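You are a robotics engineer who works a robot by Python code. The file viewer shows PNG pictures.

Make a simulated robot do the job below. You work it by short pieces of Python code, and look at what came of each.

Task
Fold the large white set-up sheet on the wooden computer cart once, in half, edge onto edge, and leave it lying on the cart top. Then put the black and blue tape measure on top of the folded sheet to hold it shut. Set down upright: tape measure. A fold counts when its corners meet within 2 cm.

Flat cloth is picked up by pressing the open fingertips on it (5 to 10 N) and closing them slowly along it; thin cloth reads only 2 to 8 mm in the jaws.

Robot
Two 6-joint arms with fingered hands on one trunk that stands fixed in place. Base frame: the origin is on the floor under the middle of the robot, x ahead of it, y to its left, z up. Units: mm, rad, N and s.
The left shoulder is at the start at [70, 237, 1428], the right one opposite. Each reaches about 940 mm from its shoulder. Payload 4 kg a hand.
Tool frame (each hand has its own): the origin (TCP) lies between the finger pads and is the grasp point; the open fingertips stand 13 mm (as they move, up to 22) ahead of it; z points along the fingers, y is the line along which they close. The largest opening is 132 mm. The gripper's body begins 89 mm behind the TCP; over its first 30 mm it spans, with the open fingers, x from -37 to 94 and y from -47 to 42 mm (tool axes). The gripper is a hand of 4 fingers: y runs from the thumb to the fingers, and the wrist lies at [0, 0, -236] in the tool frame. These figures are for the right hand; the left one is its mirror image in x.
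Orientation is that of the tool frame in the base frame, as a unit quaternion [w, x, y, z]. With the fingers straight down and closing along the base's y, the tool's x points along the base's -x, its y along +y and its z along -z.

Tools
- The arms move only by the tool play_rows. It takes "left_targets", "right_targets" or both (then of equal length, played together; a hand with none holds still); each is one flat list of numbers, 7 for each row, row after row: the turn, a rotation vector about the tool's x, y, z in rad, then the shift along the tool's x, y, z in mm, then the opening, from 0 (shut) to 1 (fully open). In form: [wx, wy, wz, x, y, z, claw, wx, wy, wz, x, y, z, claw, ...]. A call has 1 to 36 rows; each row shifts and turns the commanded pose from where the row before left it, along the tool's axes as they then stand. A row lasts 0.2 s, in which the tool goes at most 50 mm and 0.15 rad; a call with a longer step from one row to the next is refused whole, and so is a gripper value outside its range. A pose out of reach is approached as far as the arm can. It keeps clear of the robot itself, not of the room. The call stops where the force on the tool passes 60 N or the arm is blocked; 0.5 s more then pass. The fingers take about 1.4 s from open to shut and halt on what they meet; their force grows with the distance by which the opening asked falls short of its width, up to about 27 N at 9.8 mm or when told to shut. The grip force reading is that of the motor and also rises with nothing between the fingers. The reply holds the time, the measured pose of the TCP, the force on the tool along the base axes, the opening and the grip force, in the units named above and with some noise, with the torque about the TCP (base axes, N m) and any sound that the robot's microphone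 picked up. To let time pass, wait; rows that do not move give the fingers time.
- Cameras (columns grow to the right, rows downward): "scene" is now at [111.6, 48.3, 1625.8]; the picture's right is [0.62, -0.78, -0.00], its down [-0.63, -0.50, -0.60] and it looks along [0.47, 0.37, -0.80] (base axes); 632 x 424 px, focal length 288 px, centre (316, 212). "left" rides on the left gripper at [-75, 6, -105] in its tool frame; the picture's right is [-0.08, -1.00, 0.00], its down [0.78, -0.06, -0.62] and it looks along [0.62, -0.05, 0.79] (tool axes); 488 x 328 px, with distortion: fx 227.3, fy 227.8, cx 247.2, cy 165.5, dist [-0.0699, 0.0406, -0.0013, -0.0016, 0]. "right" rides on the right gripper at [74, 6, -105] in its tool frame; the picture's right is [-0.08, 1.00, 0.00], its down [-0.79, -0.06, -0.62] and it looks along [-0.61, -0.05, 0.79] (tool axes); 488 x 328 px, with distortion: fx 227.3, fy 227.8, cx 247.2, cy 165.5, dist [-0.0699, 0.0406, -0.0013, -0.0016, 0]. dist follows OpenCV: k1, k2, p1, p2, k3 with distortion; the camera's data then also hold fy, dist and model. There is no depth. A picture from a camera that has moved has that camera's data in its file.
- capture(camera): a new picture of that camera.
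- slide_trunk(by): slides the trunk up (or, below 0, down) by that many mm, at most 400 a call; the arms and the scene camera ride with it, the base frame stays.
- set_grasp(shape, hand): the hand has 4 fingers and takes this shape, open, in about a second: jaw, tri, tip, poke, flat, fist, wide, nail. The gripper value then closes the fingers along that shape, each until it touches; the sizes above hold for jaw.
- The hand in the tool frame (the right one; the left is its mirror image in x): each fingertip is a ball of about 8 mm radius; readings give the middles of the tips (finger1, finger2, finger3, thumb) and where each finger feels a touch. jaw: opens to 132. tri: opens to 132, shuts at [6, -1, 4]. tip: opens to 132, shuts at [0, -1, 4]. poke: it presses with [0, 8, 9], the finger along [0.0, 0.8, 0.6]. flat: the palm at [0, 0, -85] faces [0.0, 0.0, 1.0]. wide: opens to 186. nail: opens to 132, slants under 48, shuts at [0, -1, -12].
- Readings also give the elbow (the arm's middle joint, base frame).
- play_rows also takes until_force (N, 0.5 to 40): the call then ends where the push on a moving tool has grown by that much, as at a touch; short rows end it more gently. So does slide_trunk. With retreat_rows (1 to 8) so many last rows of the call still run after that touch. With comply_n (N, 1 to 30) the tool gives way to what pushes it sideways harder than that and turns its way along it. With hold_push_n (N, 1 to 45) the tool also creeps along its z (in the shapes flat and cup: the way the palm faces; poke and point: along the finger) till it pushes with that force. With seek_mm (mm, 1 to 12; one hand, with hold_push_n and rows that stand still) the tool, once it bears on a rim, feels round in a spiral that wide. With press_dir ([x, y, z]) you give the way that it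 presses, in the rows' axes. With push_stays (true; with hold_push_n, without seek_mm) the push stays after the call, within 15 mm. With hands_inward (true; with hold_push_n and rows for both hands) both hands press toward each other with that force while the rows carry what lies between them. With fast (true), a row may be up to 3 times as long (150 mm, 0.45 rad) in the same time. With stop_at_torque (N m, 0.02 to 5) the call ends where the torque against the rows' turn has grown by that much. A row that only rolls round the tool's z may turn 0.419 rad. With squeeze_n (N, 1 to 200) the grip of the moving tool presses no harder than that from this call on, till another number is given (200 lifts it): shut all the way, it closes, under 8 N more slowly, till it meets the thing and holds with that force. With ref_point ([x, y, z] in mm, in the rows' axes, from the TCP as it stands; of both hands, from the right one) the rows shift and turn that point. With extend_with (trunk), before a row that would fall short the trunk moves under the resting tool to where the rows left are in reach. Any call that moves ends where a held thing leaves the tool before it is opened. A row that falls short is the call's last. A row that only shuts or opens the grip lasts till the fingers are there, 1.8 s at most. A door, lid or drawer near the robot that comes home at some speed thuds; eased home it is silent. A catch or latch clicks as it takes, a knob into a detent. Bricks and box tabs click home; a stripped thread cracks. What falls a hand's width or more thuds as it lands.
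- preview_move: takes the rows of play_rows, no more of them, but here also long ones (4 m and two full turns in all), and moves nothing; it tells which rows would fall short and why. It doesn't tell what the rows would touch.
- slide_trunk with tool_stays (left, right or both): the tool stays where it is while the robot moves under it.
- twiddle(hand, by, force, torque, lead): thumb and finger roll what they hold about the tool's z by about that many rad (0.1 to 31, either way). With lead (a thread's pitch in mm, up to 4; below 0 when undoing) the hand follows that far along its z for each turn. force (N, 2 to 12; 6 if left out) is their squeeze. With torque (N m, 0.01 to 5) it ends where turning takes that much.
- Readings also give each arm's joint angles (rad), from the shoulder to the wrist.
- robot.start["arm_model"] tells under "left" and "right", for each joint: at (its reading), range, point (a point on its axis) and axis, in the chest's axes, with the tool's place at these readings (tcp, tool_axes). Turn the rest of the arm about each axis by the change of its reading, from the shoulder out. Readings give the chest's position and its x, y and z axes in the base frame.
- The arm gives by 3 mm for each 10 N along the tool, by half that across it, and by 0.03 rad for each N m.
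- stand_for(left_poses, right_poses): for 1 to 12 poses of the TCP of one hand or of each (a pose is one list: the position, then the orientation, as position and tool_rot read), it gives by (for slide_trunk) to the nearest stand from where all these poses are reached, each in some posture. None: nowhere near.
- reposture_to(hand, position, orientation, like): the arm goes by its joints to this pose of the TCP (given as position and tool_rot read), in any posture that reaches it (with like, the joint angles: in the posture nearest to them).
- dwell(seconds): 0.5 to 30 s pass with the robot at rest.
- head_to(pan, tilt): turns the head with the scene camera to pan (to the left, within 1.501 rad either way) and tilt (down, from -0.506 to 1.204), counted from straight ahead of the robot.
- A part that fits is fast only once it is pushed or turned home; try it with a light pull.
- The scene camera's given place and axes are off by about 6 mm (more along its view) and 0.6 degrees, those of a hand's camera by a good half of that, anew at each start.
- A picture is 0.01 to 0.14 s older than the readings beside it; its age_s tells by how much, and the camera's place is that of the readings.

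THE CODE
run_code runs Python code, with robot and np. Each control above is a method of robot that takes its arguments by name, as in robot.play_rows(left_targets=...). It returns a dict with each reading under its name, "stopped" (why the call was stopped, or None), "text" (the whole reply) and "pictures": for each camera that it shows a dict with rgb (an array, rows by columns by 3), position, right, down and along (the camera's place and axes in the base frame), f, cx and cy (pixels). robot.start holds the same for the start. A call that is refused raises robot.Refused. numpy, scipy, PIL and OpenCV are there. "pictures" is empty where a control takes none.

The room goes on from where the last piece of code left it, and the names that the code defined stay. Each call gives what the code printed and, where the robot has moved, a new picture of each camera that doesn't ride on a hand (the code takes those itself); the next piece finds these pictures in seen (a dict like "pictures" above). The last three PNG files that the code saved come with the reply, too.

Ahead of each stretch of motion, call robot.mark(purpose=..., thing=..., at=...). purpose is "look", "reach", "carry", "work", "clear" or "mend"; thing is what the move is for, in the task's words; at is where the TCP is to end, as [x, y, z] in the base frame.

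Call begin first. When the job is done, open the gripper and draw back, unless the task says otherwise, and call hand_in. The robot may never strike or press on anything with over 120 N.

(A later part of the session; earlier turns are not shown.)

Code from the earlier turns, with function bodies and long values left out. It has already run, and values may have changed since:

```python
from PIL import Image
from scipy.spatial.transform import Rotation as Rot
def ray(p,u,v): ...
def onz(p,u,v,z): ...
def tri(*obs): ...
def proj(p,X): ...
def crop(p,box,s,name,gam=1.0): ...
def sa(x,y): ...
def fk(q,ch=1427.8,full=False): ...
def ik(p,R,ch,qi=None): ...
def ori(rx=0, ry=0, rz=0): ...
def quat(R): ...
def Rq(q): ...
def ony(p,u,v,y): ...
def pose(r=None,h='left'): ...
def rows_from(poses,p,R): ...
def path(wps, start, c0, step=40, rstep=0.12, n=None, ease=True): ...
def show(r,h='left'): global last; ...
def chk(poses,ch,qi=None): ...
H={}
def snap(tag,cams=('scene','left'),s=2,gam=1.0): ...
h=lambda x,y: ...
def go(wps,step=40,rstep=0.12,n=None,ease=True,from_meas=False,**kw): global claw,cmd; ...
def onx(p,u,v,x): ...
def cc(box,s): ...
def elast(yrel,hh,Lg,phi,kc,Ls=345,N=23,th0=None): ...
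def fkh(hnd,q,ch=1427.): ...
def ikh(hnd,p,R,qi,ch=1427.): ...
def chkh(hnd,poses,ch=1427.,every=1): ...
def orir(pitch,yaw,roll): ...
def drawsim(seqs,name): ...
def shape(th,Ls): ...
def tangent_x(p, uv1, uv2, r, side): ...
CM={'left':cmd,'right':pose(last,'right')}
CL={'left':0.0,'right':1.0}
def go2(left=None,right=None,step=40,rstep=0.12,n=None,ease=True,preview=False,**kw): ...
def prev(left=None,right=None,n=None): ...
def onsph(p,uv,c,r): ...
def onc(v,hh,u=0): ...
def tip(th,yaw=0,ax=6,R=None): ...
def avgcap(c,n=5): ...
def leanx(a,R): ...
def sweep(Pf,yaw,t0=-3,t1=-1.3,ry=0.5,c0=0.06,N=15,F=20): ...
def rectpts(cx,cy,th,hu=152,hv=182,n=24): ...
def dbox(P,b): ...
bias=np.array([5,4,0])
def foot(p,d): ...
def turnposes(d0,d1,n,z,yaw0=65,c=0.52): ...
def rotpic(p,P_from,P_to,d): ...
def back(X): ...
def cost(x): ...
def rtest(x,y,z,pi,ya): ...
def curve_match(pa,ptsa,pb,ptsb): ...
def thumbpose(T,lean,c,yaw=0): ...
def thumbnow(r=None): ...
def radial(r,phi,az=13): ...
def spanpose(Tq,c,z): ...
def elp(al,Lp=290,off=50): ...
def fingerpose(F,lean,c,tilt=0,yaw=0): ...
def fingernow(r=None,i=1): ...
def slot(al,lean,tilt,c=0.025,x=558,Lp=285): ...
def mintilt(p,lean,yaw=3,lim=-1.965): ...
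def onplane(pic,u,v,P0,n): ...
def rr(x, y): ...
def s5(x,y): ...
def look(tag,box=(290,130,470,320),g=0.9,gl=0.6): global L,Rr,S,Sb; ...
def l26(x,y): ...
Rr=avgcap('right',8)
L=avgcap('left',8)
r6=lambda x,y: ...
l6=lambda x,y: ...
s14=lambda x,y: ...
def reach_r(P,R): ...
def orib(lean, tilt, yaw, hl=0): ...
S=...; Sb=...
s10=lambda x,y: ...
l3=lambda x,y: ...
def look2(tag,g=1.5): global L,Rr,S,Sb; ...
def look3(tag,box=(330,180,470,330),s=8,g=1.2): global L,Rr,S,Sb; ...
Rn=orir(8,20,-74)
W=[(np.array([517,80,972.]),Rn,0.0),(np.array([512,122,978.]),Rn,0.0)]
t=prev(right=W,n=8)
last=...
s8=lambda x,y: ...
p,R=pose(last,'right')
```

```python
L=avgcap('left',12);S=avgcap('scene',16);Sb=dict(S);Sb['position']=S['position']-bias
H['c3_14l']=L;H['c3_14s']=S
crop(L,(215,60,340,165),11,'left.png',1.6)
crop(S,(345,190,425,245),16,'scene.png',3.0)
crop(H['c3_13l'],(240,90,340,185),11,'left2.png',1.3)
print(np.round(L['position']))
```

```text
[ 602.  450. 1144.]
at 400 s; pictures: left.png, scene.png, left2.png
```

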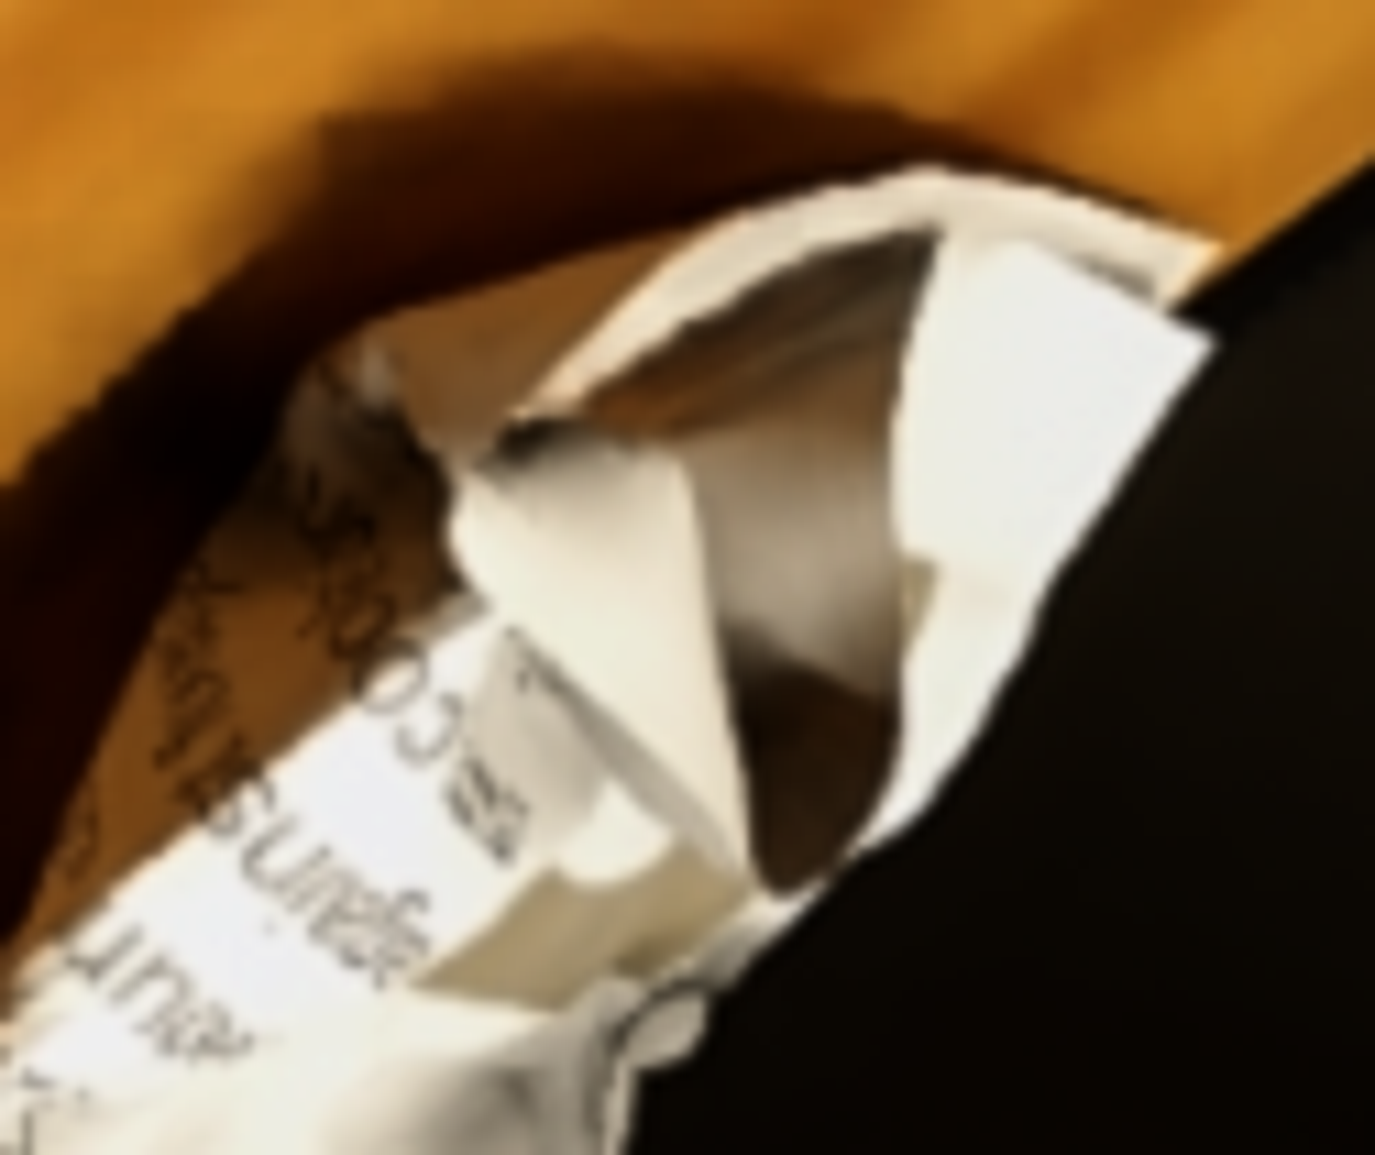

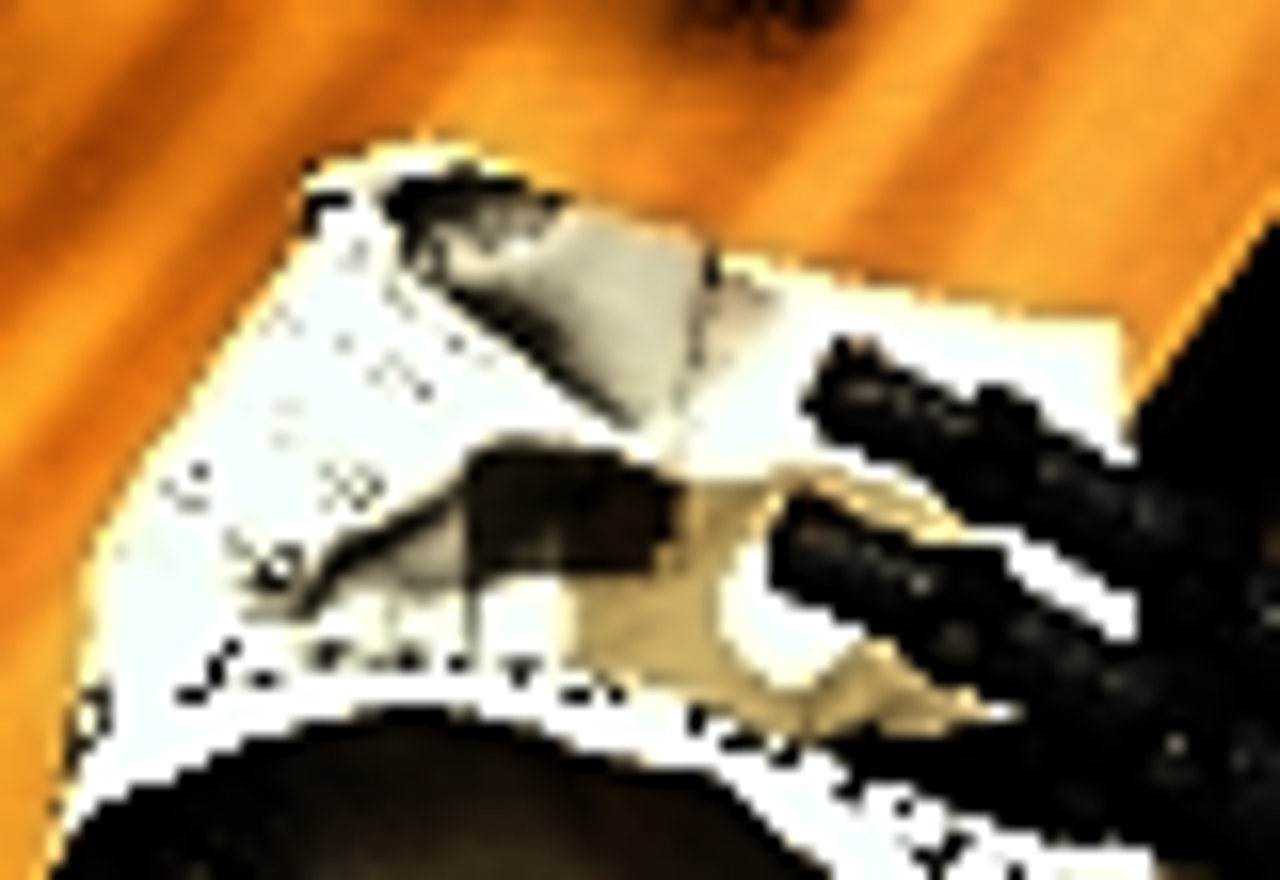

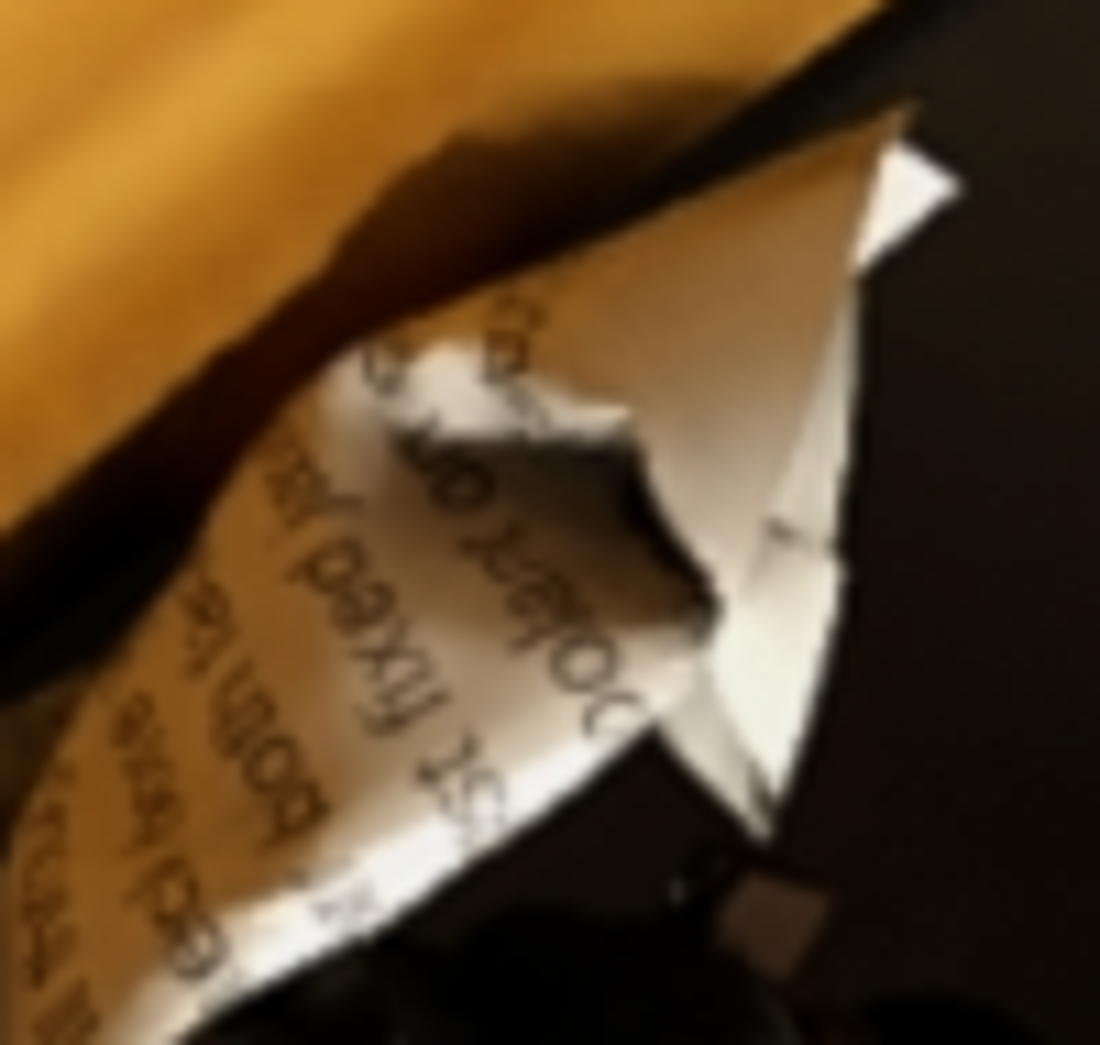

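```python
s16=lambda x,y:(345+x/16-0.5,190+y/16-0.5)
l11=lambda x,y:(215+x/11-0.5,60+y/11-0.5)
print('tip',tri((Sb,*s16(675,450)),(L,*l11(752,880))))
print('ear2',tri((Sb,*s16(712,262)),(L,*l11(680,460))))
print('ear3',tri((Sb,*s16(430,140)),(L,*l11(520,412))))
print('ear4',tri((Sb,*s16(310,175)),(L,*l11(365,325))))
print('tan corner',tri((Sb,*s16(1015,715)),(Rr,*rr(868,700))),tri((L,*l11(935,568)),(Rr,*rr(868,700))))
print('Afar',tri((Sb,*s16(1122,318)),(L,*l11(1215,343))))
for p_ in ((1225,248),(1080,200),(930,168)): print(np.round(onz(L,*l11(*p_),918)))
print('ruck',[np.round(onz(L,*l11(940,232),z)).tolist() for z in (920,935,950)])
for lean in (-10,-5,0,5):
    w=thumbpose([668,135,950],lean,0.05,22);w2=thumbpose([660,158,924],lean,0.05,22)
    t=prev(left=[(np.array([660,230,1060.]),w[1],0.05),w,w2],n=16)
    print(lean,np.round(ikh('left',w[0],w[1],np.array(last['left_joint angles']))[0],2),'OK' if 'every row' in t else t[t.find('short'):t.find('; the last')][:130])
```

```text
tip (array([600.69, 181.55, 978.15]), [np.float64(3.780466795340062), np.float64(3.780466795340149)])
ear2 (array([637.18, 207.38, 955.1 ]), [np.float64(15.407415914498792), np.float64(15.407415914498678)])
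ear3 (array([619.93, 256.6 , 974.8 ]), [np.float64(10.716574373278807), np.float64(10.716574373278961)])
ear4 (array([610.31, 272.15, 965.45]), [np.float64(7.729453803965974), np.float64(7.729453803965943)])
tan corner (array([601.3 , 110.8 , 959.32]), [np.float64(3.509335728683779), np.float64(3.5093357286838867)]) (array([649.37, 147.17, 934.69]), [np.float64(1.203747806850623), np.float64(1.2037478068504726)])
Afar (array([704.07, 141.65, 932.89]), [np.float64(4.7817057056242644), np.float64(4.781705705624455)])
[711. 143. 918.]
[692. 171. 918.]
[675. 195. 918.]
ruck [[672.0, 186.0, 920.0], [668.0, 204.0, 935.0], [663.0, 221.0, 950.0]]
-10 [ 0.63 -0.1   0.    1.1   0.08 -1.66  2.02] OK
-5 [ 0.67 -0.13  0.    1.05 -0.02 -1.68  2.03] OK
0 [ 0.7  -0.16  0.    0.99 -0.12 -1.7   2.04] OK
5 [ 0.74 -0.19  0.    0.91 -0.21 -1.71  2.06] short: row 7, 9 (row 7: joint 5 at its end (1 is at the shoulder); short by 14.0 mm and 0.087 rad; another posture of the arm reac
at 400 s; pictures: scene
```

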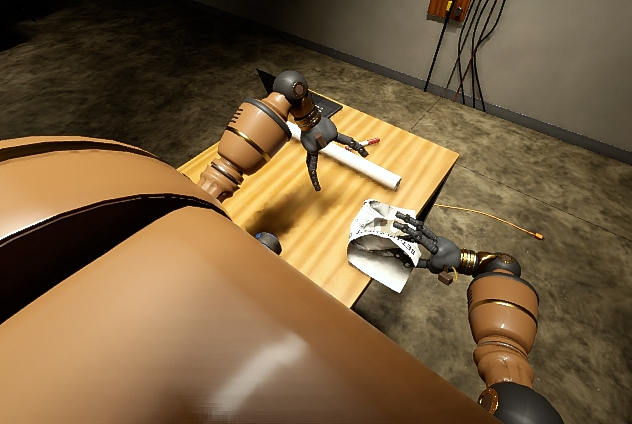

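```python
W=[(np.array([650,262,1058.]),orib(-15,13,36),0.5),(np.array([682,162,1008.]),orib(-4,6,22),0.12),thumbpose([679,134,958],1,0.08,22),thumbpose([666,156,935],5,0.08,22)]
W2=[thumbpose([664,159,922],7,0.08,22)]
W3=[thumbpose([664,159,924],7,c,22) for c in (0.4,0.7,1.0)]
t=prev(left=W+W2+W3,n=24);print(t)
if 'every row' in t:
    robot.mark(purpose='reach',thing='set-up sheet',at=[float(x) for x in W2[0][0]])
    last=go2(left=W,n=15)
    last=go2(left=W2,n=5,ease=False,until_force=6)
    print(np.round(fingernow()),np.round(thumbnow()))
    look3('c3_15',box=(315,165,455,315))
```

```text
24 rows: every row is in reach
t 403.3 stopped None
  position [660.4, 170.0, 940.4]
  tool_rot [-0.012, -0.194, 0.98, 0.042]
  wrist_force [0.0, -1.0, 0.4]
  wrist_torque [0.0, -0.02, -0.02]
  finger_gap 11.1
  grip_force 0.0
  fingertips [[-23.3, 13.1, 5.4], [0.4, 14.1, 5.3], [23.0, 13.2, 5.1], [-0.6, -15.0, 4.3]]
  joint angles [0.724, -0.145, 0.0, 0.916, -0.183, -1.689, 2.04]
  chest [0.8, -0.0, 1426.7]
  > left joints allow a turn about the tool's z of: [4.887, -0.873]
t 405.0 stopped stopped in row 5 (left hand): the force on the tool changed by as much as was asked; the commanded pose now lies on the row's line, as far along as the tool got
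  position [659.8, 170.7, 931.5]
  tool_rot [-0.015, -0.189, 0.98, 0.057]
  wrist_force [-0.5, 0.5, 2.3]
  wrist_torque [-0.02, -0.01, 0.0]
  finger_gap 10.4
  grip_force 0.0
  fingertips [[-23.3, 13.1, 5.4], [0.4, 14.1, 5.3], [23.0, 13.2, 5.1], [-0.7, -13.7, 3.2]]
  joint angles [0.738, -0.154, 0.0, 0.862, -0.213, -1.667, 2.046]
  chest [0.3, 0.2, 1426.6]
  > left joints allow a turn about the tool's z of: [5.061, -0.873]
  > stopped in row 5 (left hand): the force on the tool changed by as much as was asked; the commanded pose now lies on the row's line, as far along as the tool got
[654. 184. 928.] [665. 159. 927.]
at 405 s; pictures: scene, scene.png, left.png, r_rot.png
```

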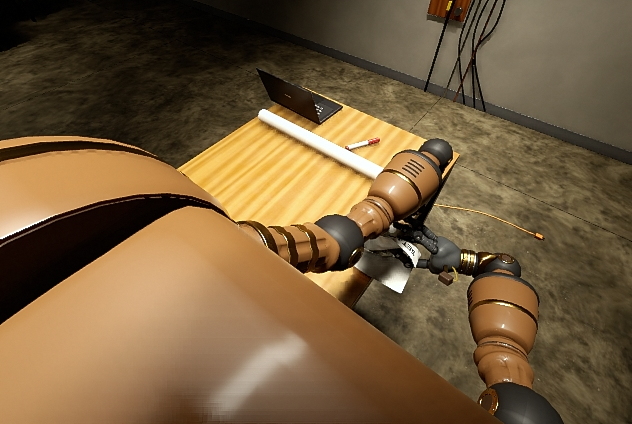

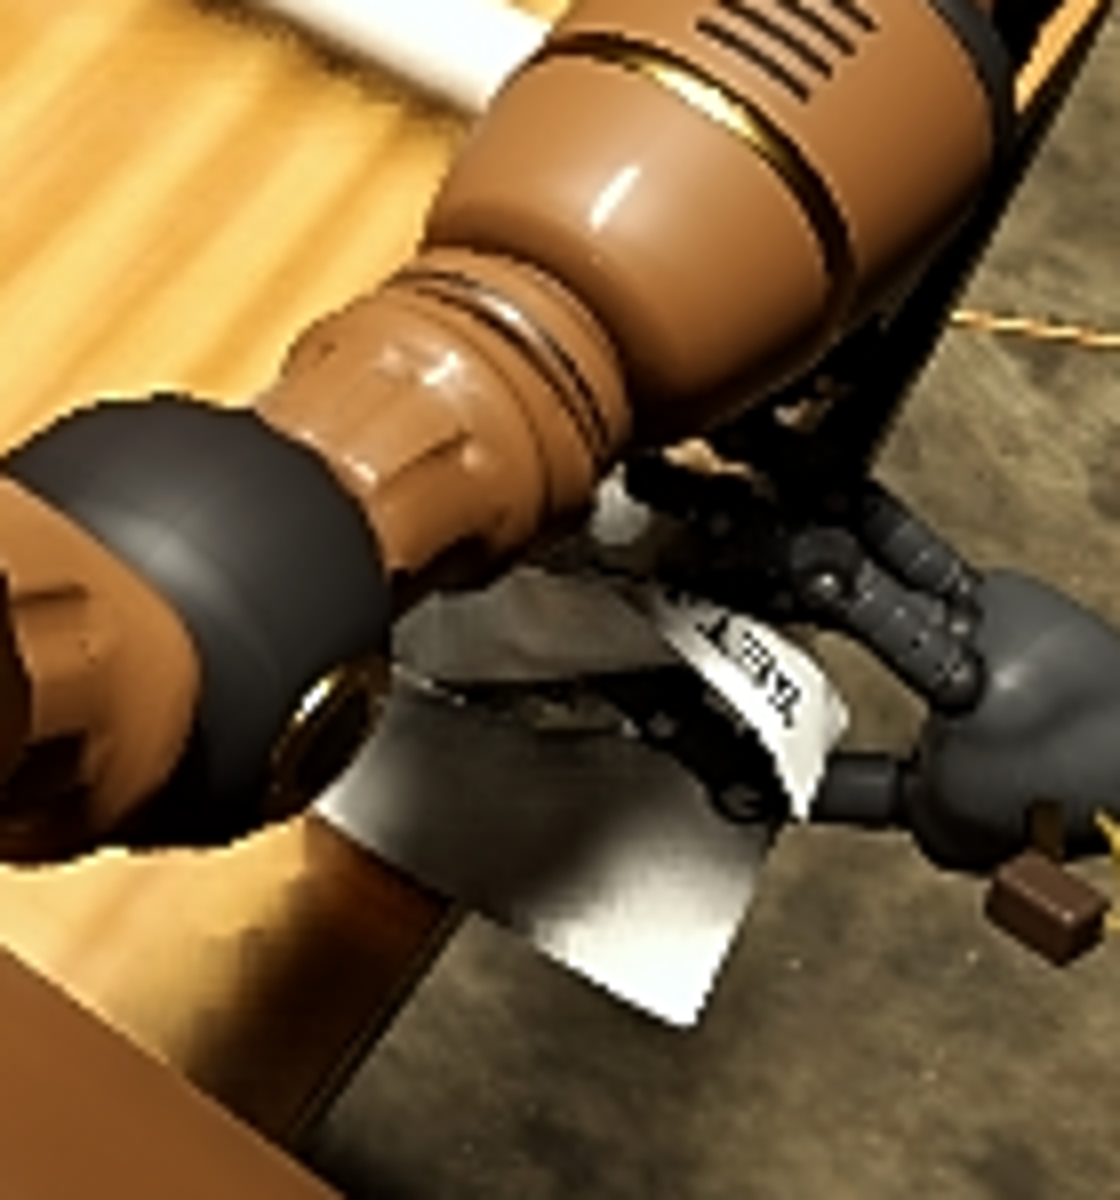

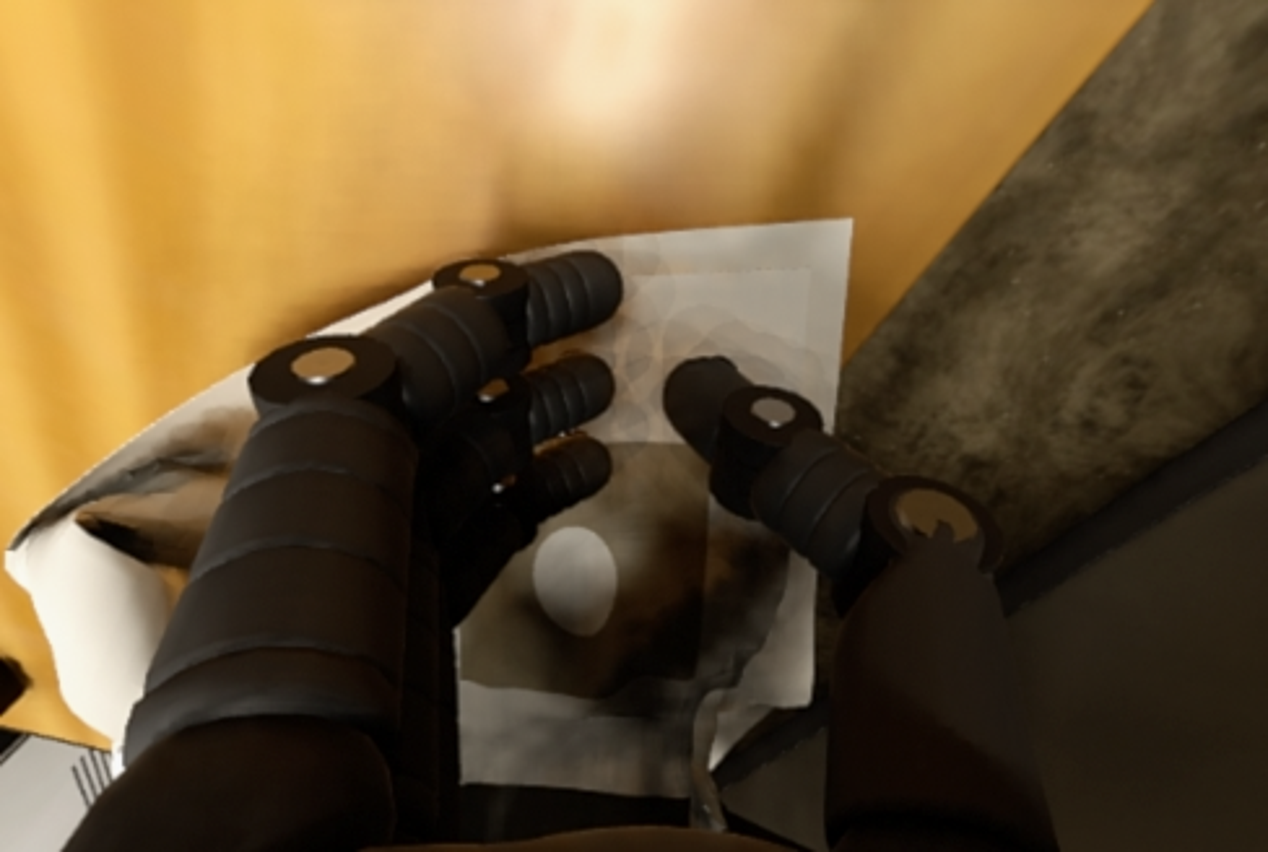

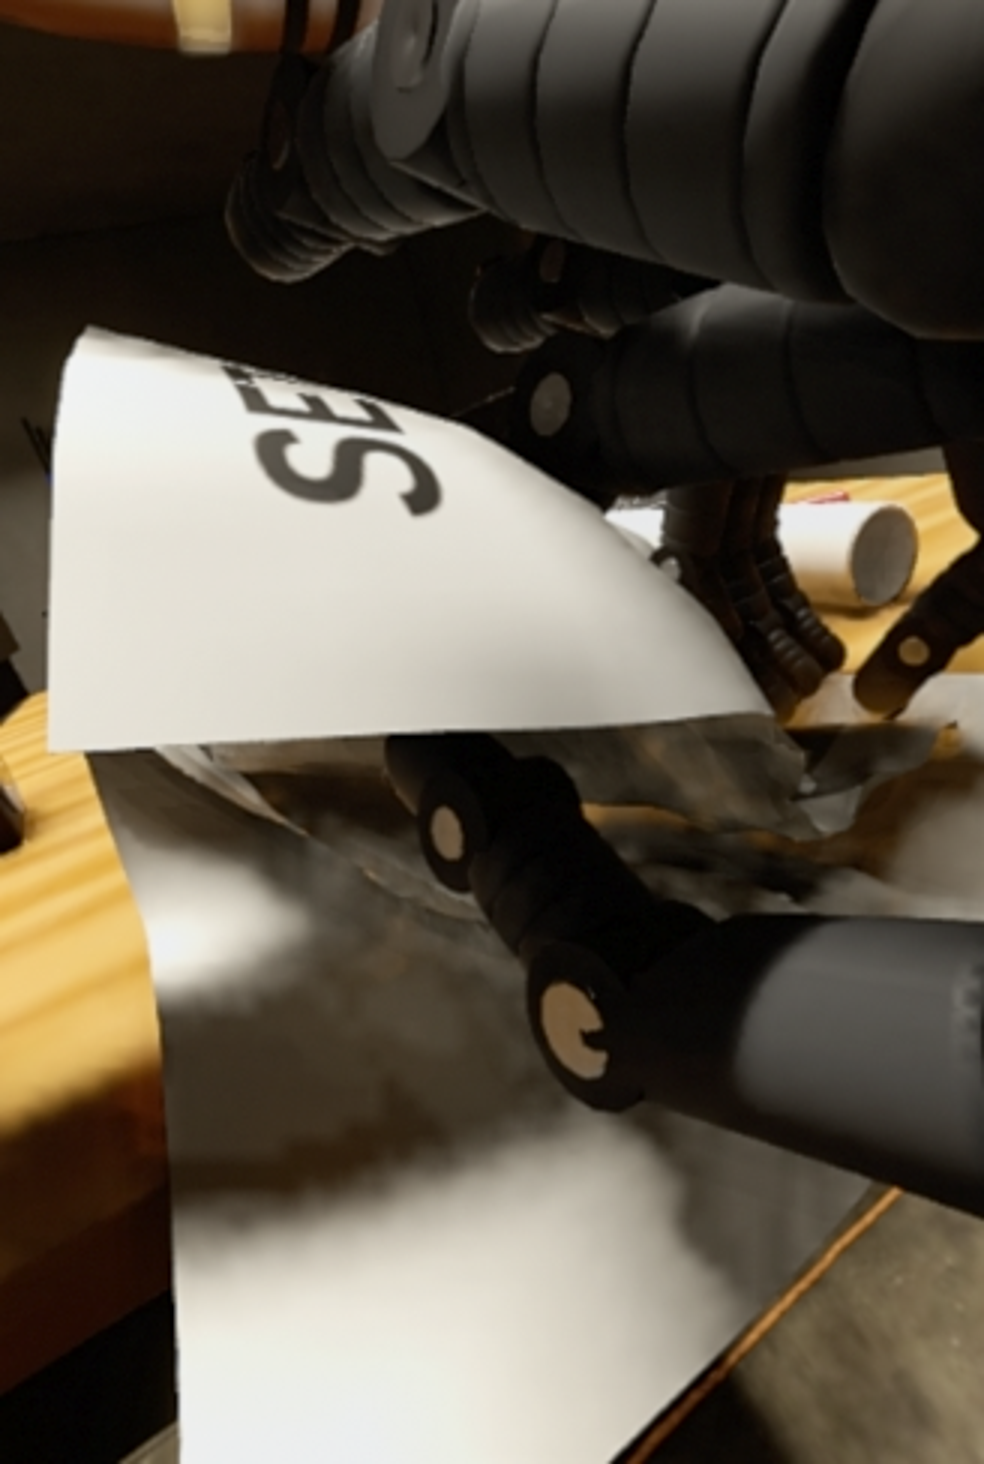

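```python
T=thumbnow();p,R=pose(last,'left');CM['left']=(p,R)
robot.mark(purpose='work',thing='set-up sheet',at=[638,225,936])
last=go2(left=[(p,R,0.08)],n=3,ease=False,hold_push_n=10)
T=thumbnow();print(np.round(T,1))
W=[thumbpose(T,l,c,20) for l,c in ((8,0.25),(8,0.5),(7,0.75),(5.5,1.0))]
t=prev(left=W,n=8);print(t)
last=go2(left=W,n=16,hold_push_n=11)
print(np.round(fingernow()),np.round(thumbnow()))
look3('c3_16',box=(315,165,455,315))
```

```text
t 406.2 stopped None
  position [660.6, 170.1, 930.6]
  tool_rot [-0.013, -0.19, 0.98, 0.055]
  wrist_force [-0.8, -0.2, 8.8]
  wrist_torque [-0.1, -0.03, 0.0]
  finger_gap 10.4
  grip_force 0.1
  fingertips [[-23.3, 13.1, 5.4], [0.4, 14.1, 5.3], [23.0, 13.2, 5.1], [0.2, -13.0, 3.3]]
  joint angles [0.737, -0.152, 0.0, 0.86, -0.209, -1.658, 2.047]
  chest [-0.6, -0.1, 1425.5]
  > left_touch: [-, -, -, [-1.9, -14.2, 14.4]]
  > left joints allow a turn about the tool's z of: [5.061, -0.873]
[665.1 158.4 925.9]
8 rows: every row is in reach
t 409.9 stopped None
  position [639.7, 225.9, 925.8]
  tool_rot [-0.005, -0.173, 0.984, 0.038]
  wrist_force [1.0, -3.8, 9.1]
  wrist_torque [-0.78, -0.31, 0.03]
  finger_gap 131.4
  grip_force 0.0
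  fingertips [[-23.0, 74.1, 5.3], [-1.0, 73.7, 5.3], [22.2, 75.1, 4.8], [-0.1, -85.1, -1.2]]
  joint angles [0.614, -0.049, 0.0, 1.077, -0.113, -1.716, 1.934]
  chest [-0.5, -0.6, 1425.6]
  > left_touch: [-, -, -, [0.1, -85.9, 5.6]]
  > left joints allow a turn about the tool's z of: [4.887, -1.047]
[615. 296. 926.] [669. 146. 920.]
at 410 s; pictures: scene, scene.png, left.png, r_rot.png
```

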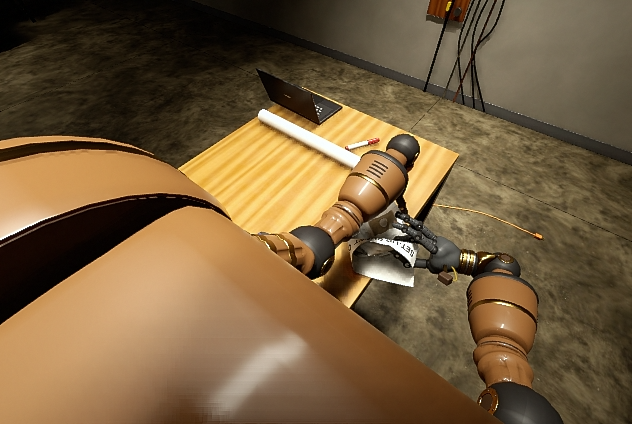

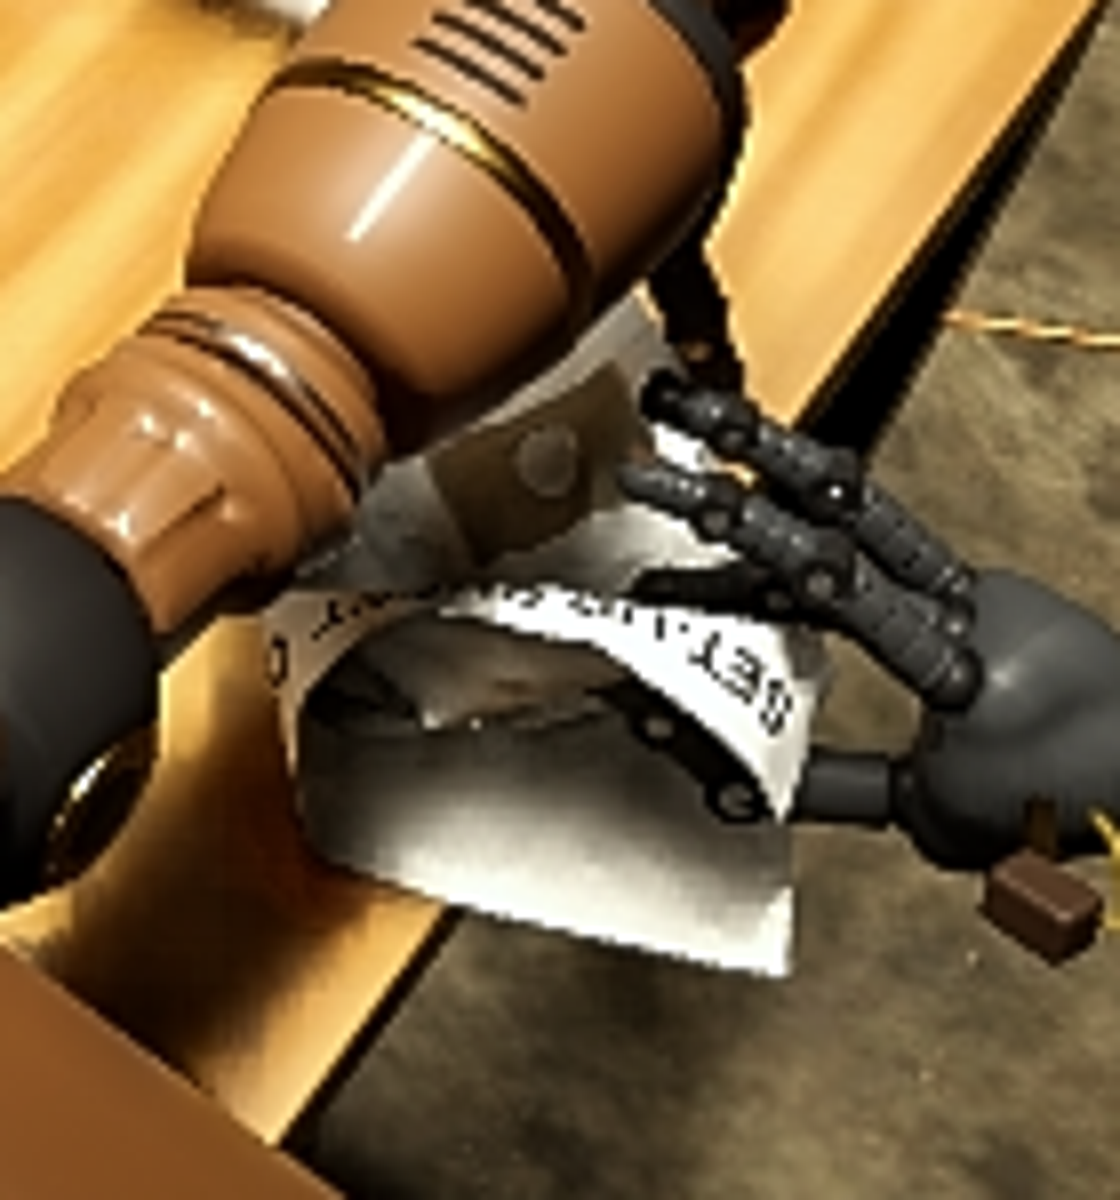

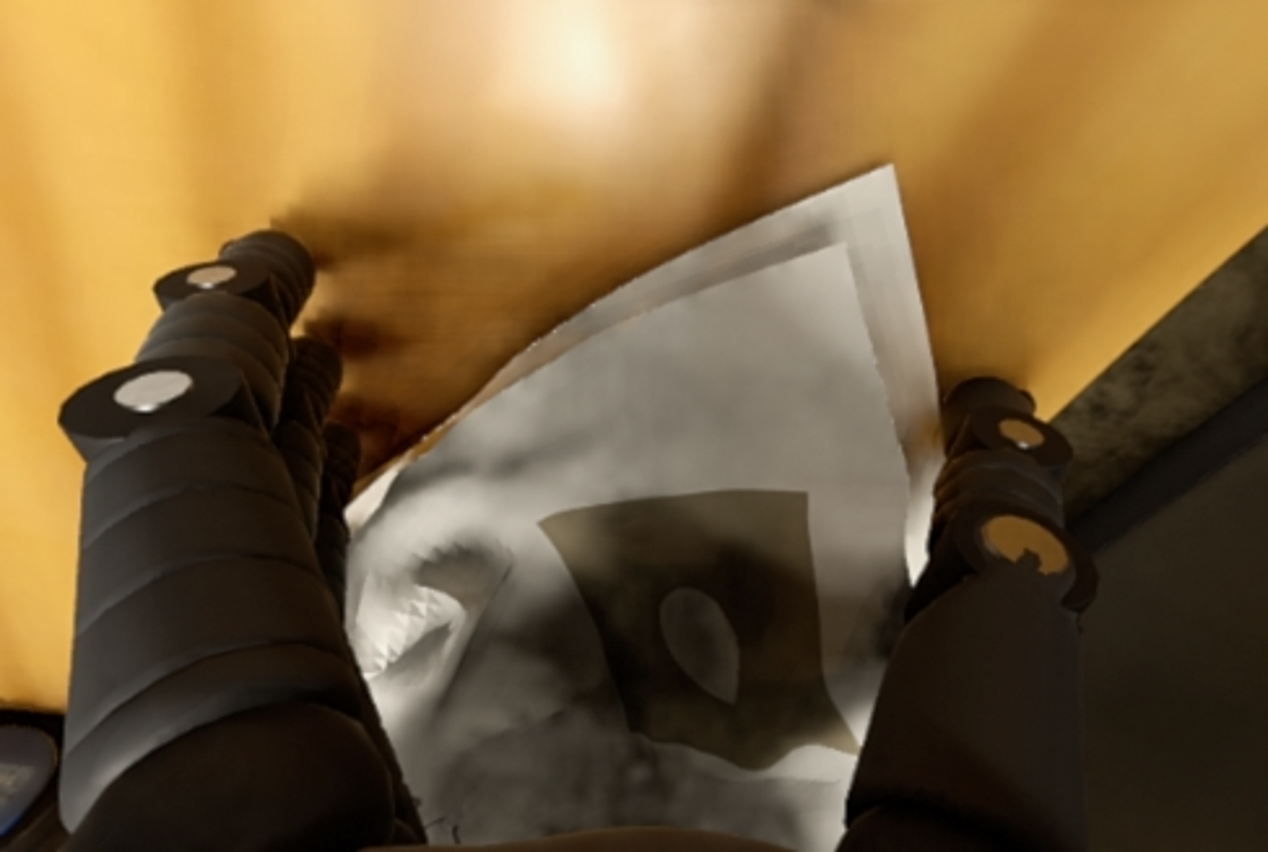

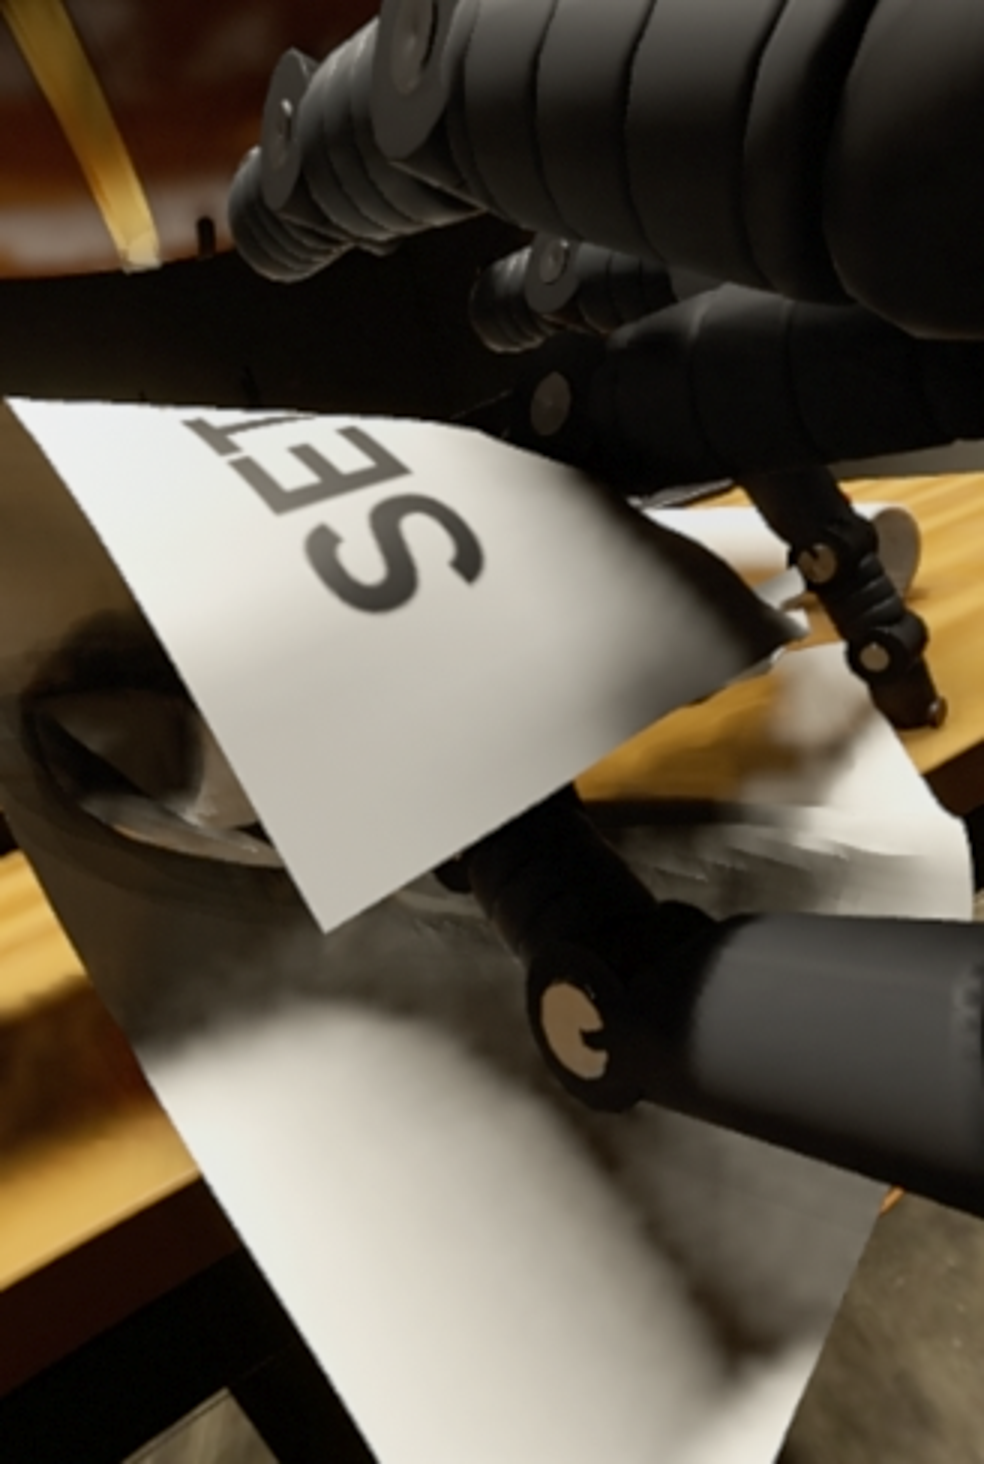

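```python
p,R=pose(last,'left');CM['left']=(p,R)
robot.mark(purpose='look',thing='set-up sheet',at=[610,320,1060])
last=go2(left=[(p+[4,0,45],R,1.0)],n=4,ease=False)
CM['left']=pose(last,'left')
W=[(np.array([635,265,1030.]),orib(-12,8,28),1.0),(np.array([600,330,1070.]),orib(-26,12,45),1.0)]
print(prev(left=W,n=8))
last=go2(left=W,n=9)
look3('c3_17',box=(315,165,455,315),g=1.6)
```

```text
t 411.7 stopped None
  position [642.3, 229.9, 967.3]
  tool_rot [-0.009, -0.174, 0.983, 0.05]
  wrist_force [0.0, 0.6, 0.4]
  wrist_torque [-0.01, 0.01, -0.01]
  finger_gap 131.4
  grip_force 0.1
  fingertips [[-23.0, 74.1, 5.3], [-1.0, 73.7, 5.3], [22.5, 74.3, 4.7], [0.8, -75.9, 4.2]]
  joint angles [0.642, -0.056, 0.0, 1.147, -0.143, -1.824, 1.922]
  chest [0.2, 0.4, 1426.5]
  > left joints allow a turn about the tool's z of: [4.887, -1.047]
8 rows: every row is in reach
t 414.3 stopped None
  position [599.8, 328.7, 1068.9]
  tool_rot [0.006, -0.392, 0.887, -0.245]
  wrist_force [-0.3, 0.7, -0.5]
  wrist_torque [0.02, -0.01, -0.03]
  finger_gap 131.4
  grip_force 0.1
  fingertips [[-23.0, 74.1, 5.3], [-1.0, 73.7, 5.3], [22.5, 74.3, 4.7], [0.8, -75.9, 4.2]]
  joint angles [0.436, 0.52, 0.0, 1.569, 0.972, -1.759, 2.545]
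  chest [0.1, 0.1, 1426.5]
  > left joints allow a turn about the tool's z of: [5.411, -0.349]
at 414 s; pictures: scene, scene.png, left.png, r_rot.png
```

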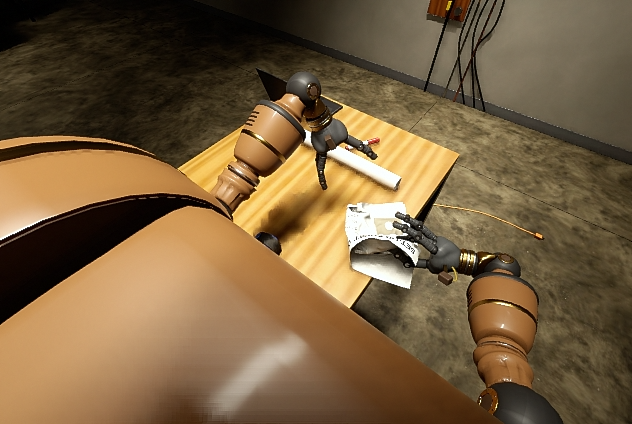

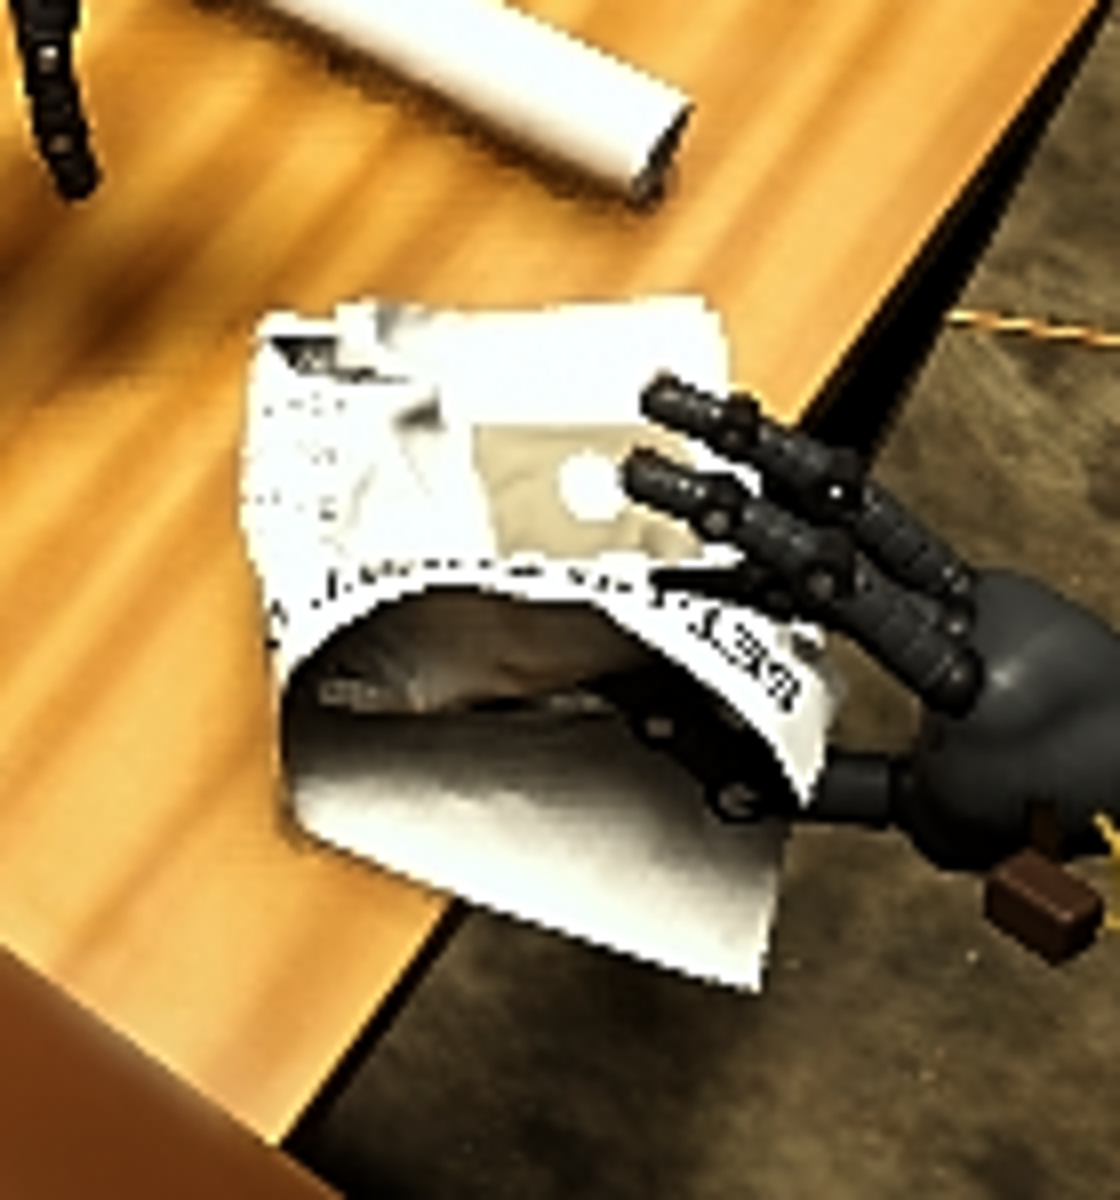

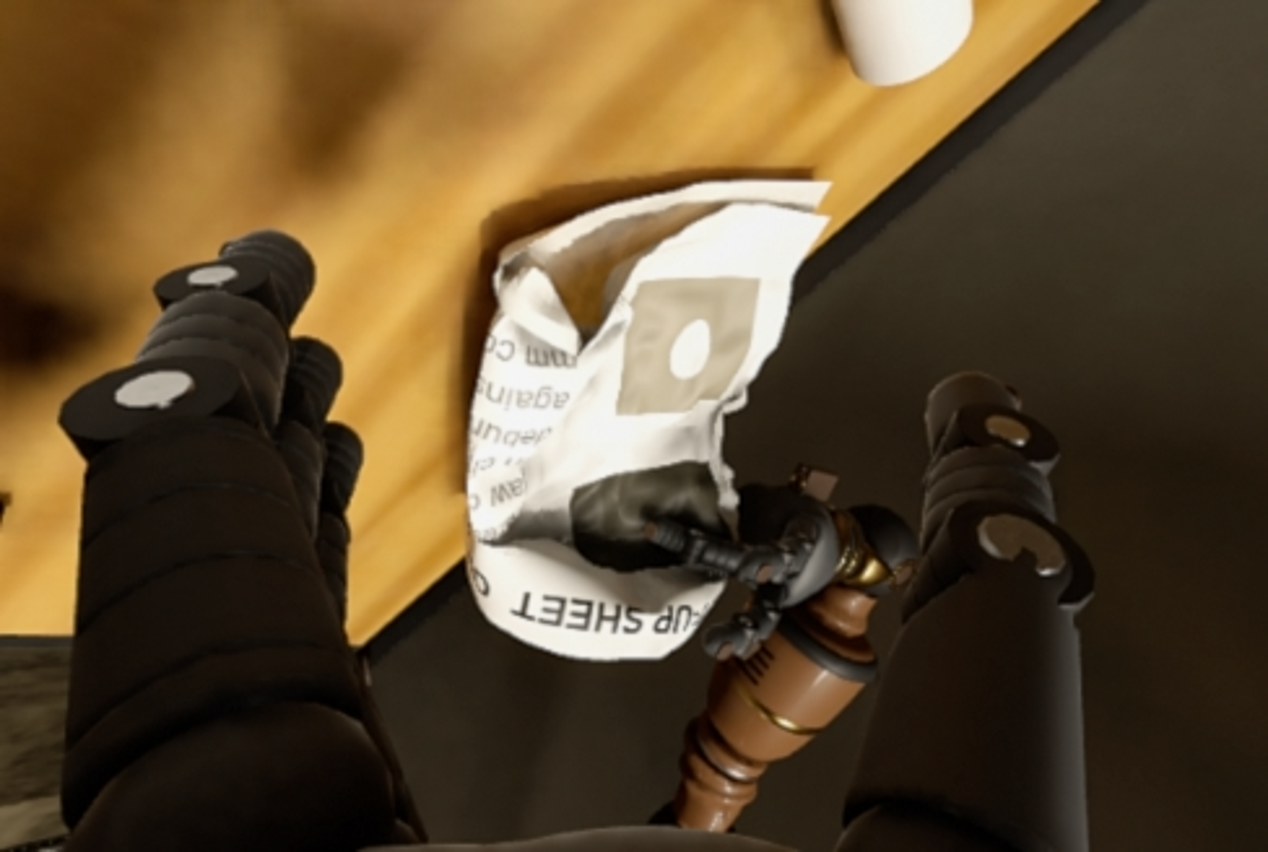

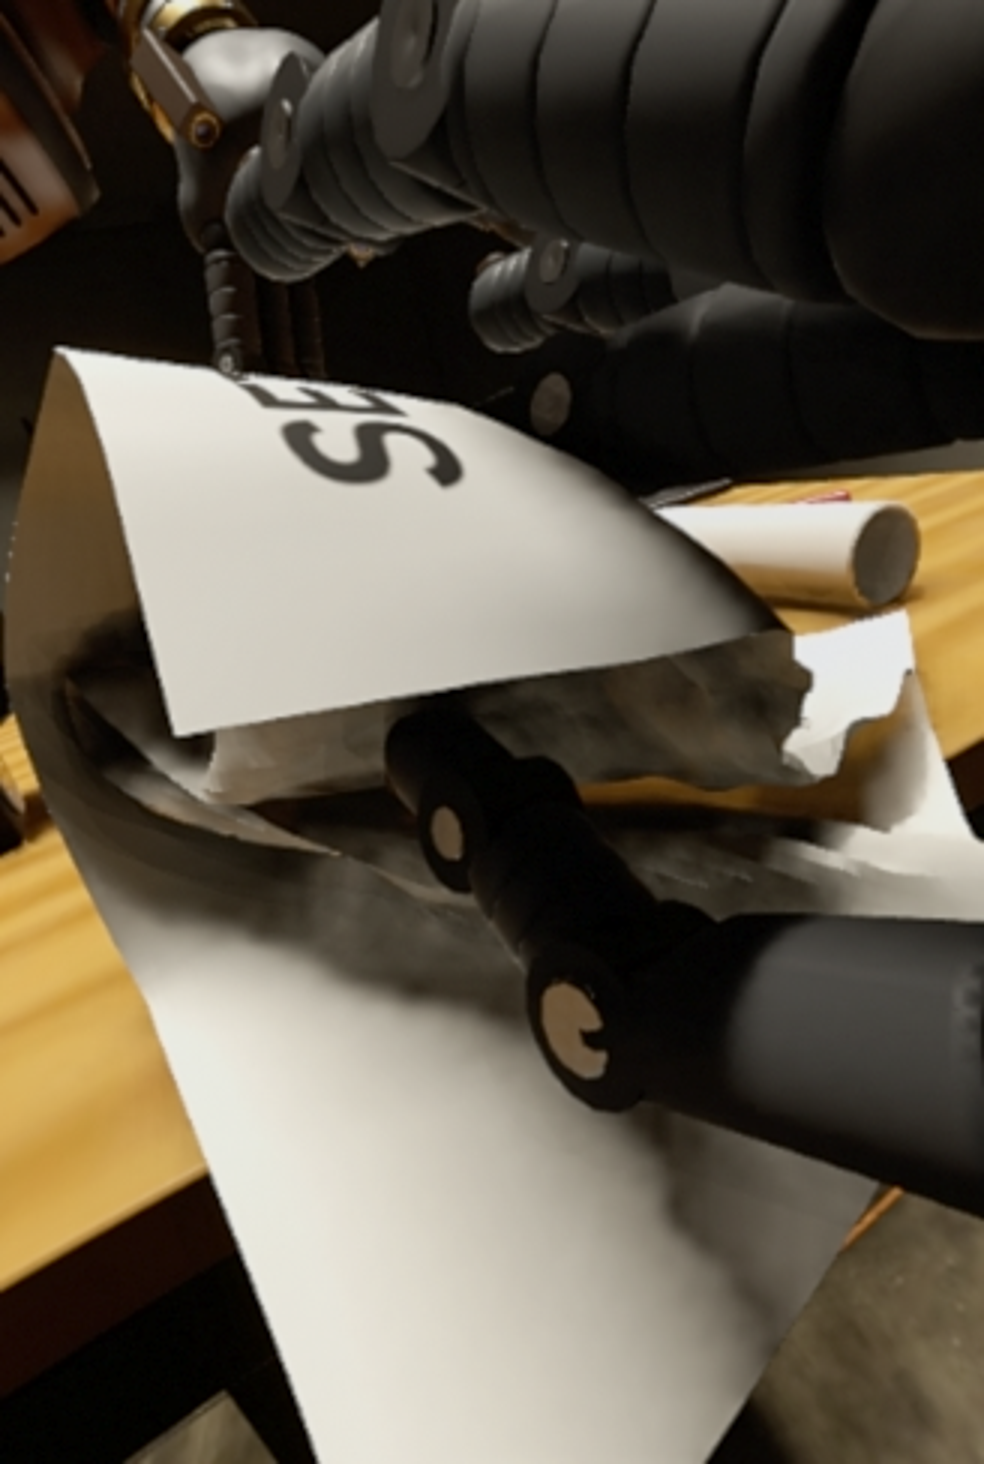

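```python
L=avgcap('left',12);S=avgcap('scene',16);Sb=dict(S);Sb['position']=S['position']-bias
H['c3_17l']=L;H['c3_17s']=S
crop(L,(170,55,330,175),9,'left.png',1.8)
crop(S,(340,195,420,245),16,'scene.png',4.0)
print(np.round(L['position']))
```

```text
[ 626.  429. 1144.]
at 414 s; pictures: left.png, scene.png
```

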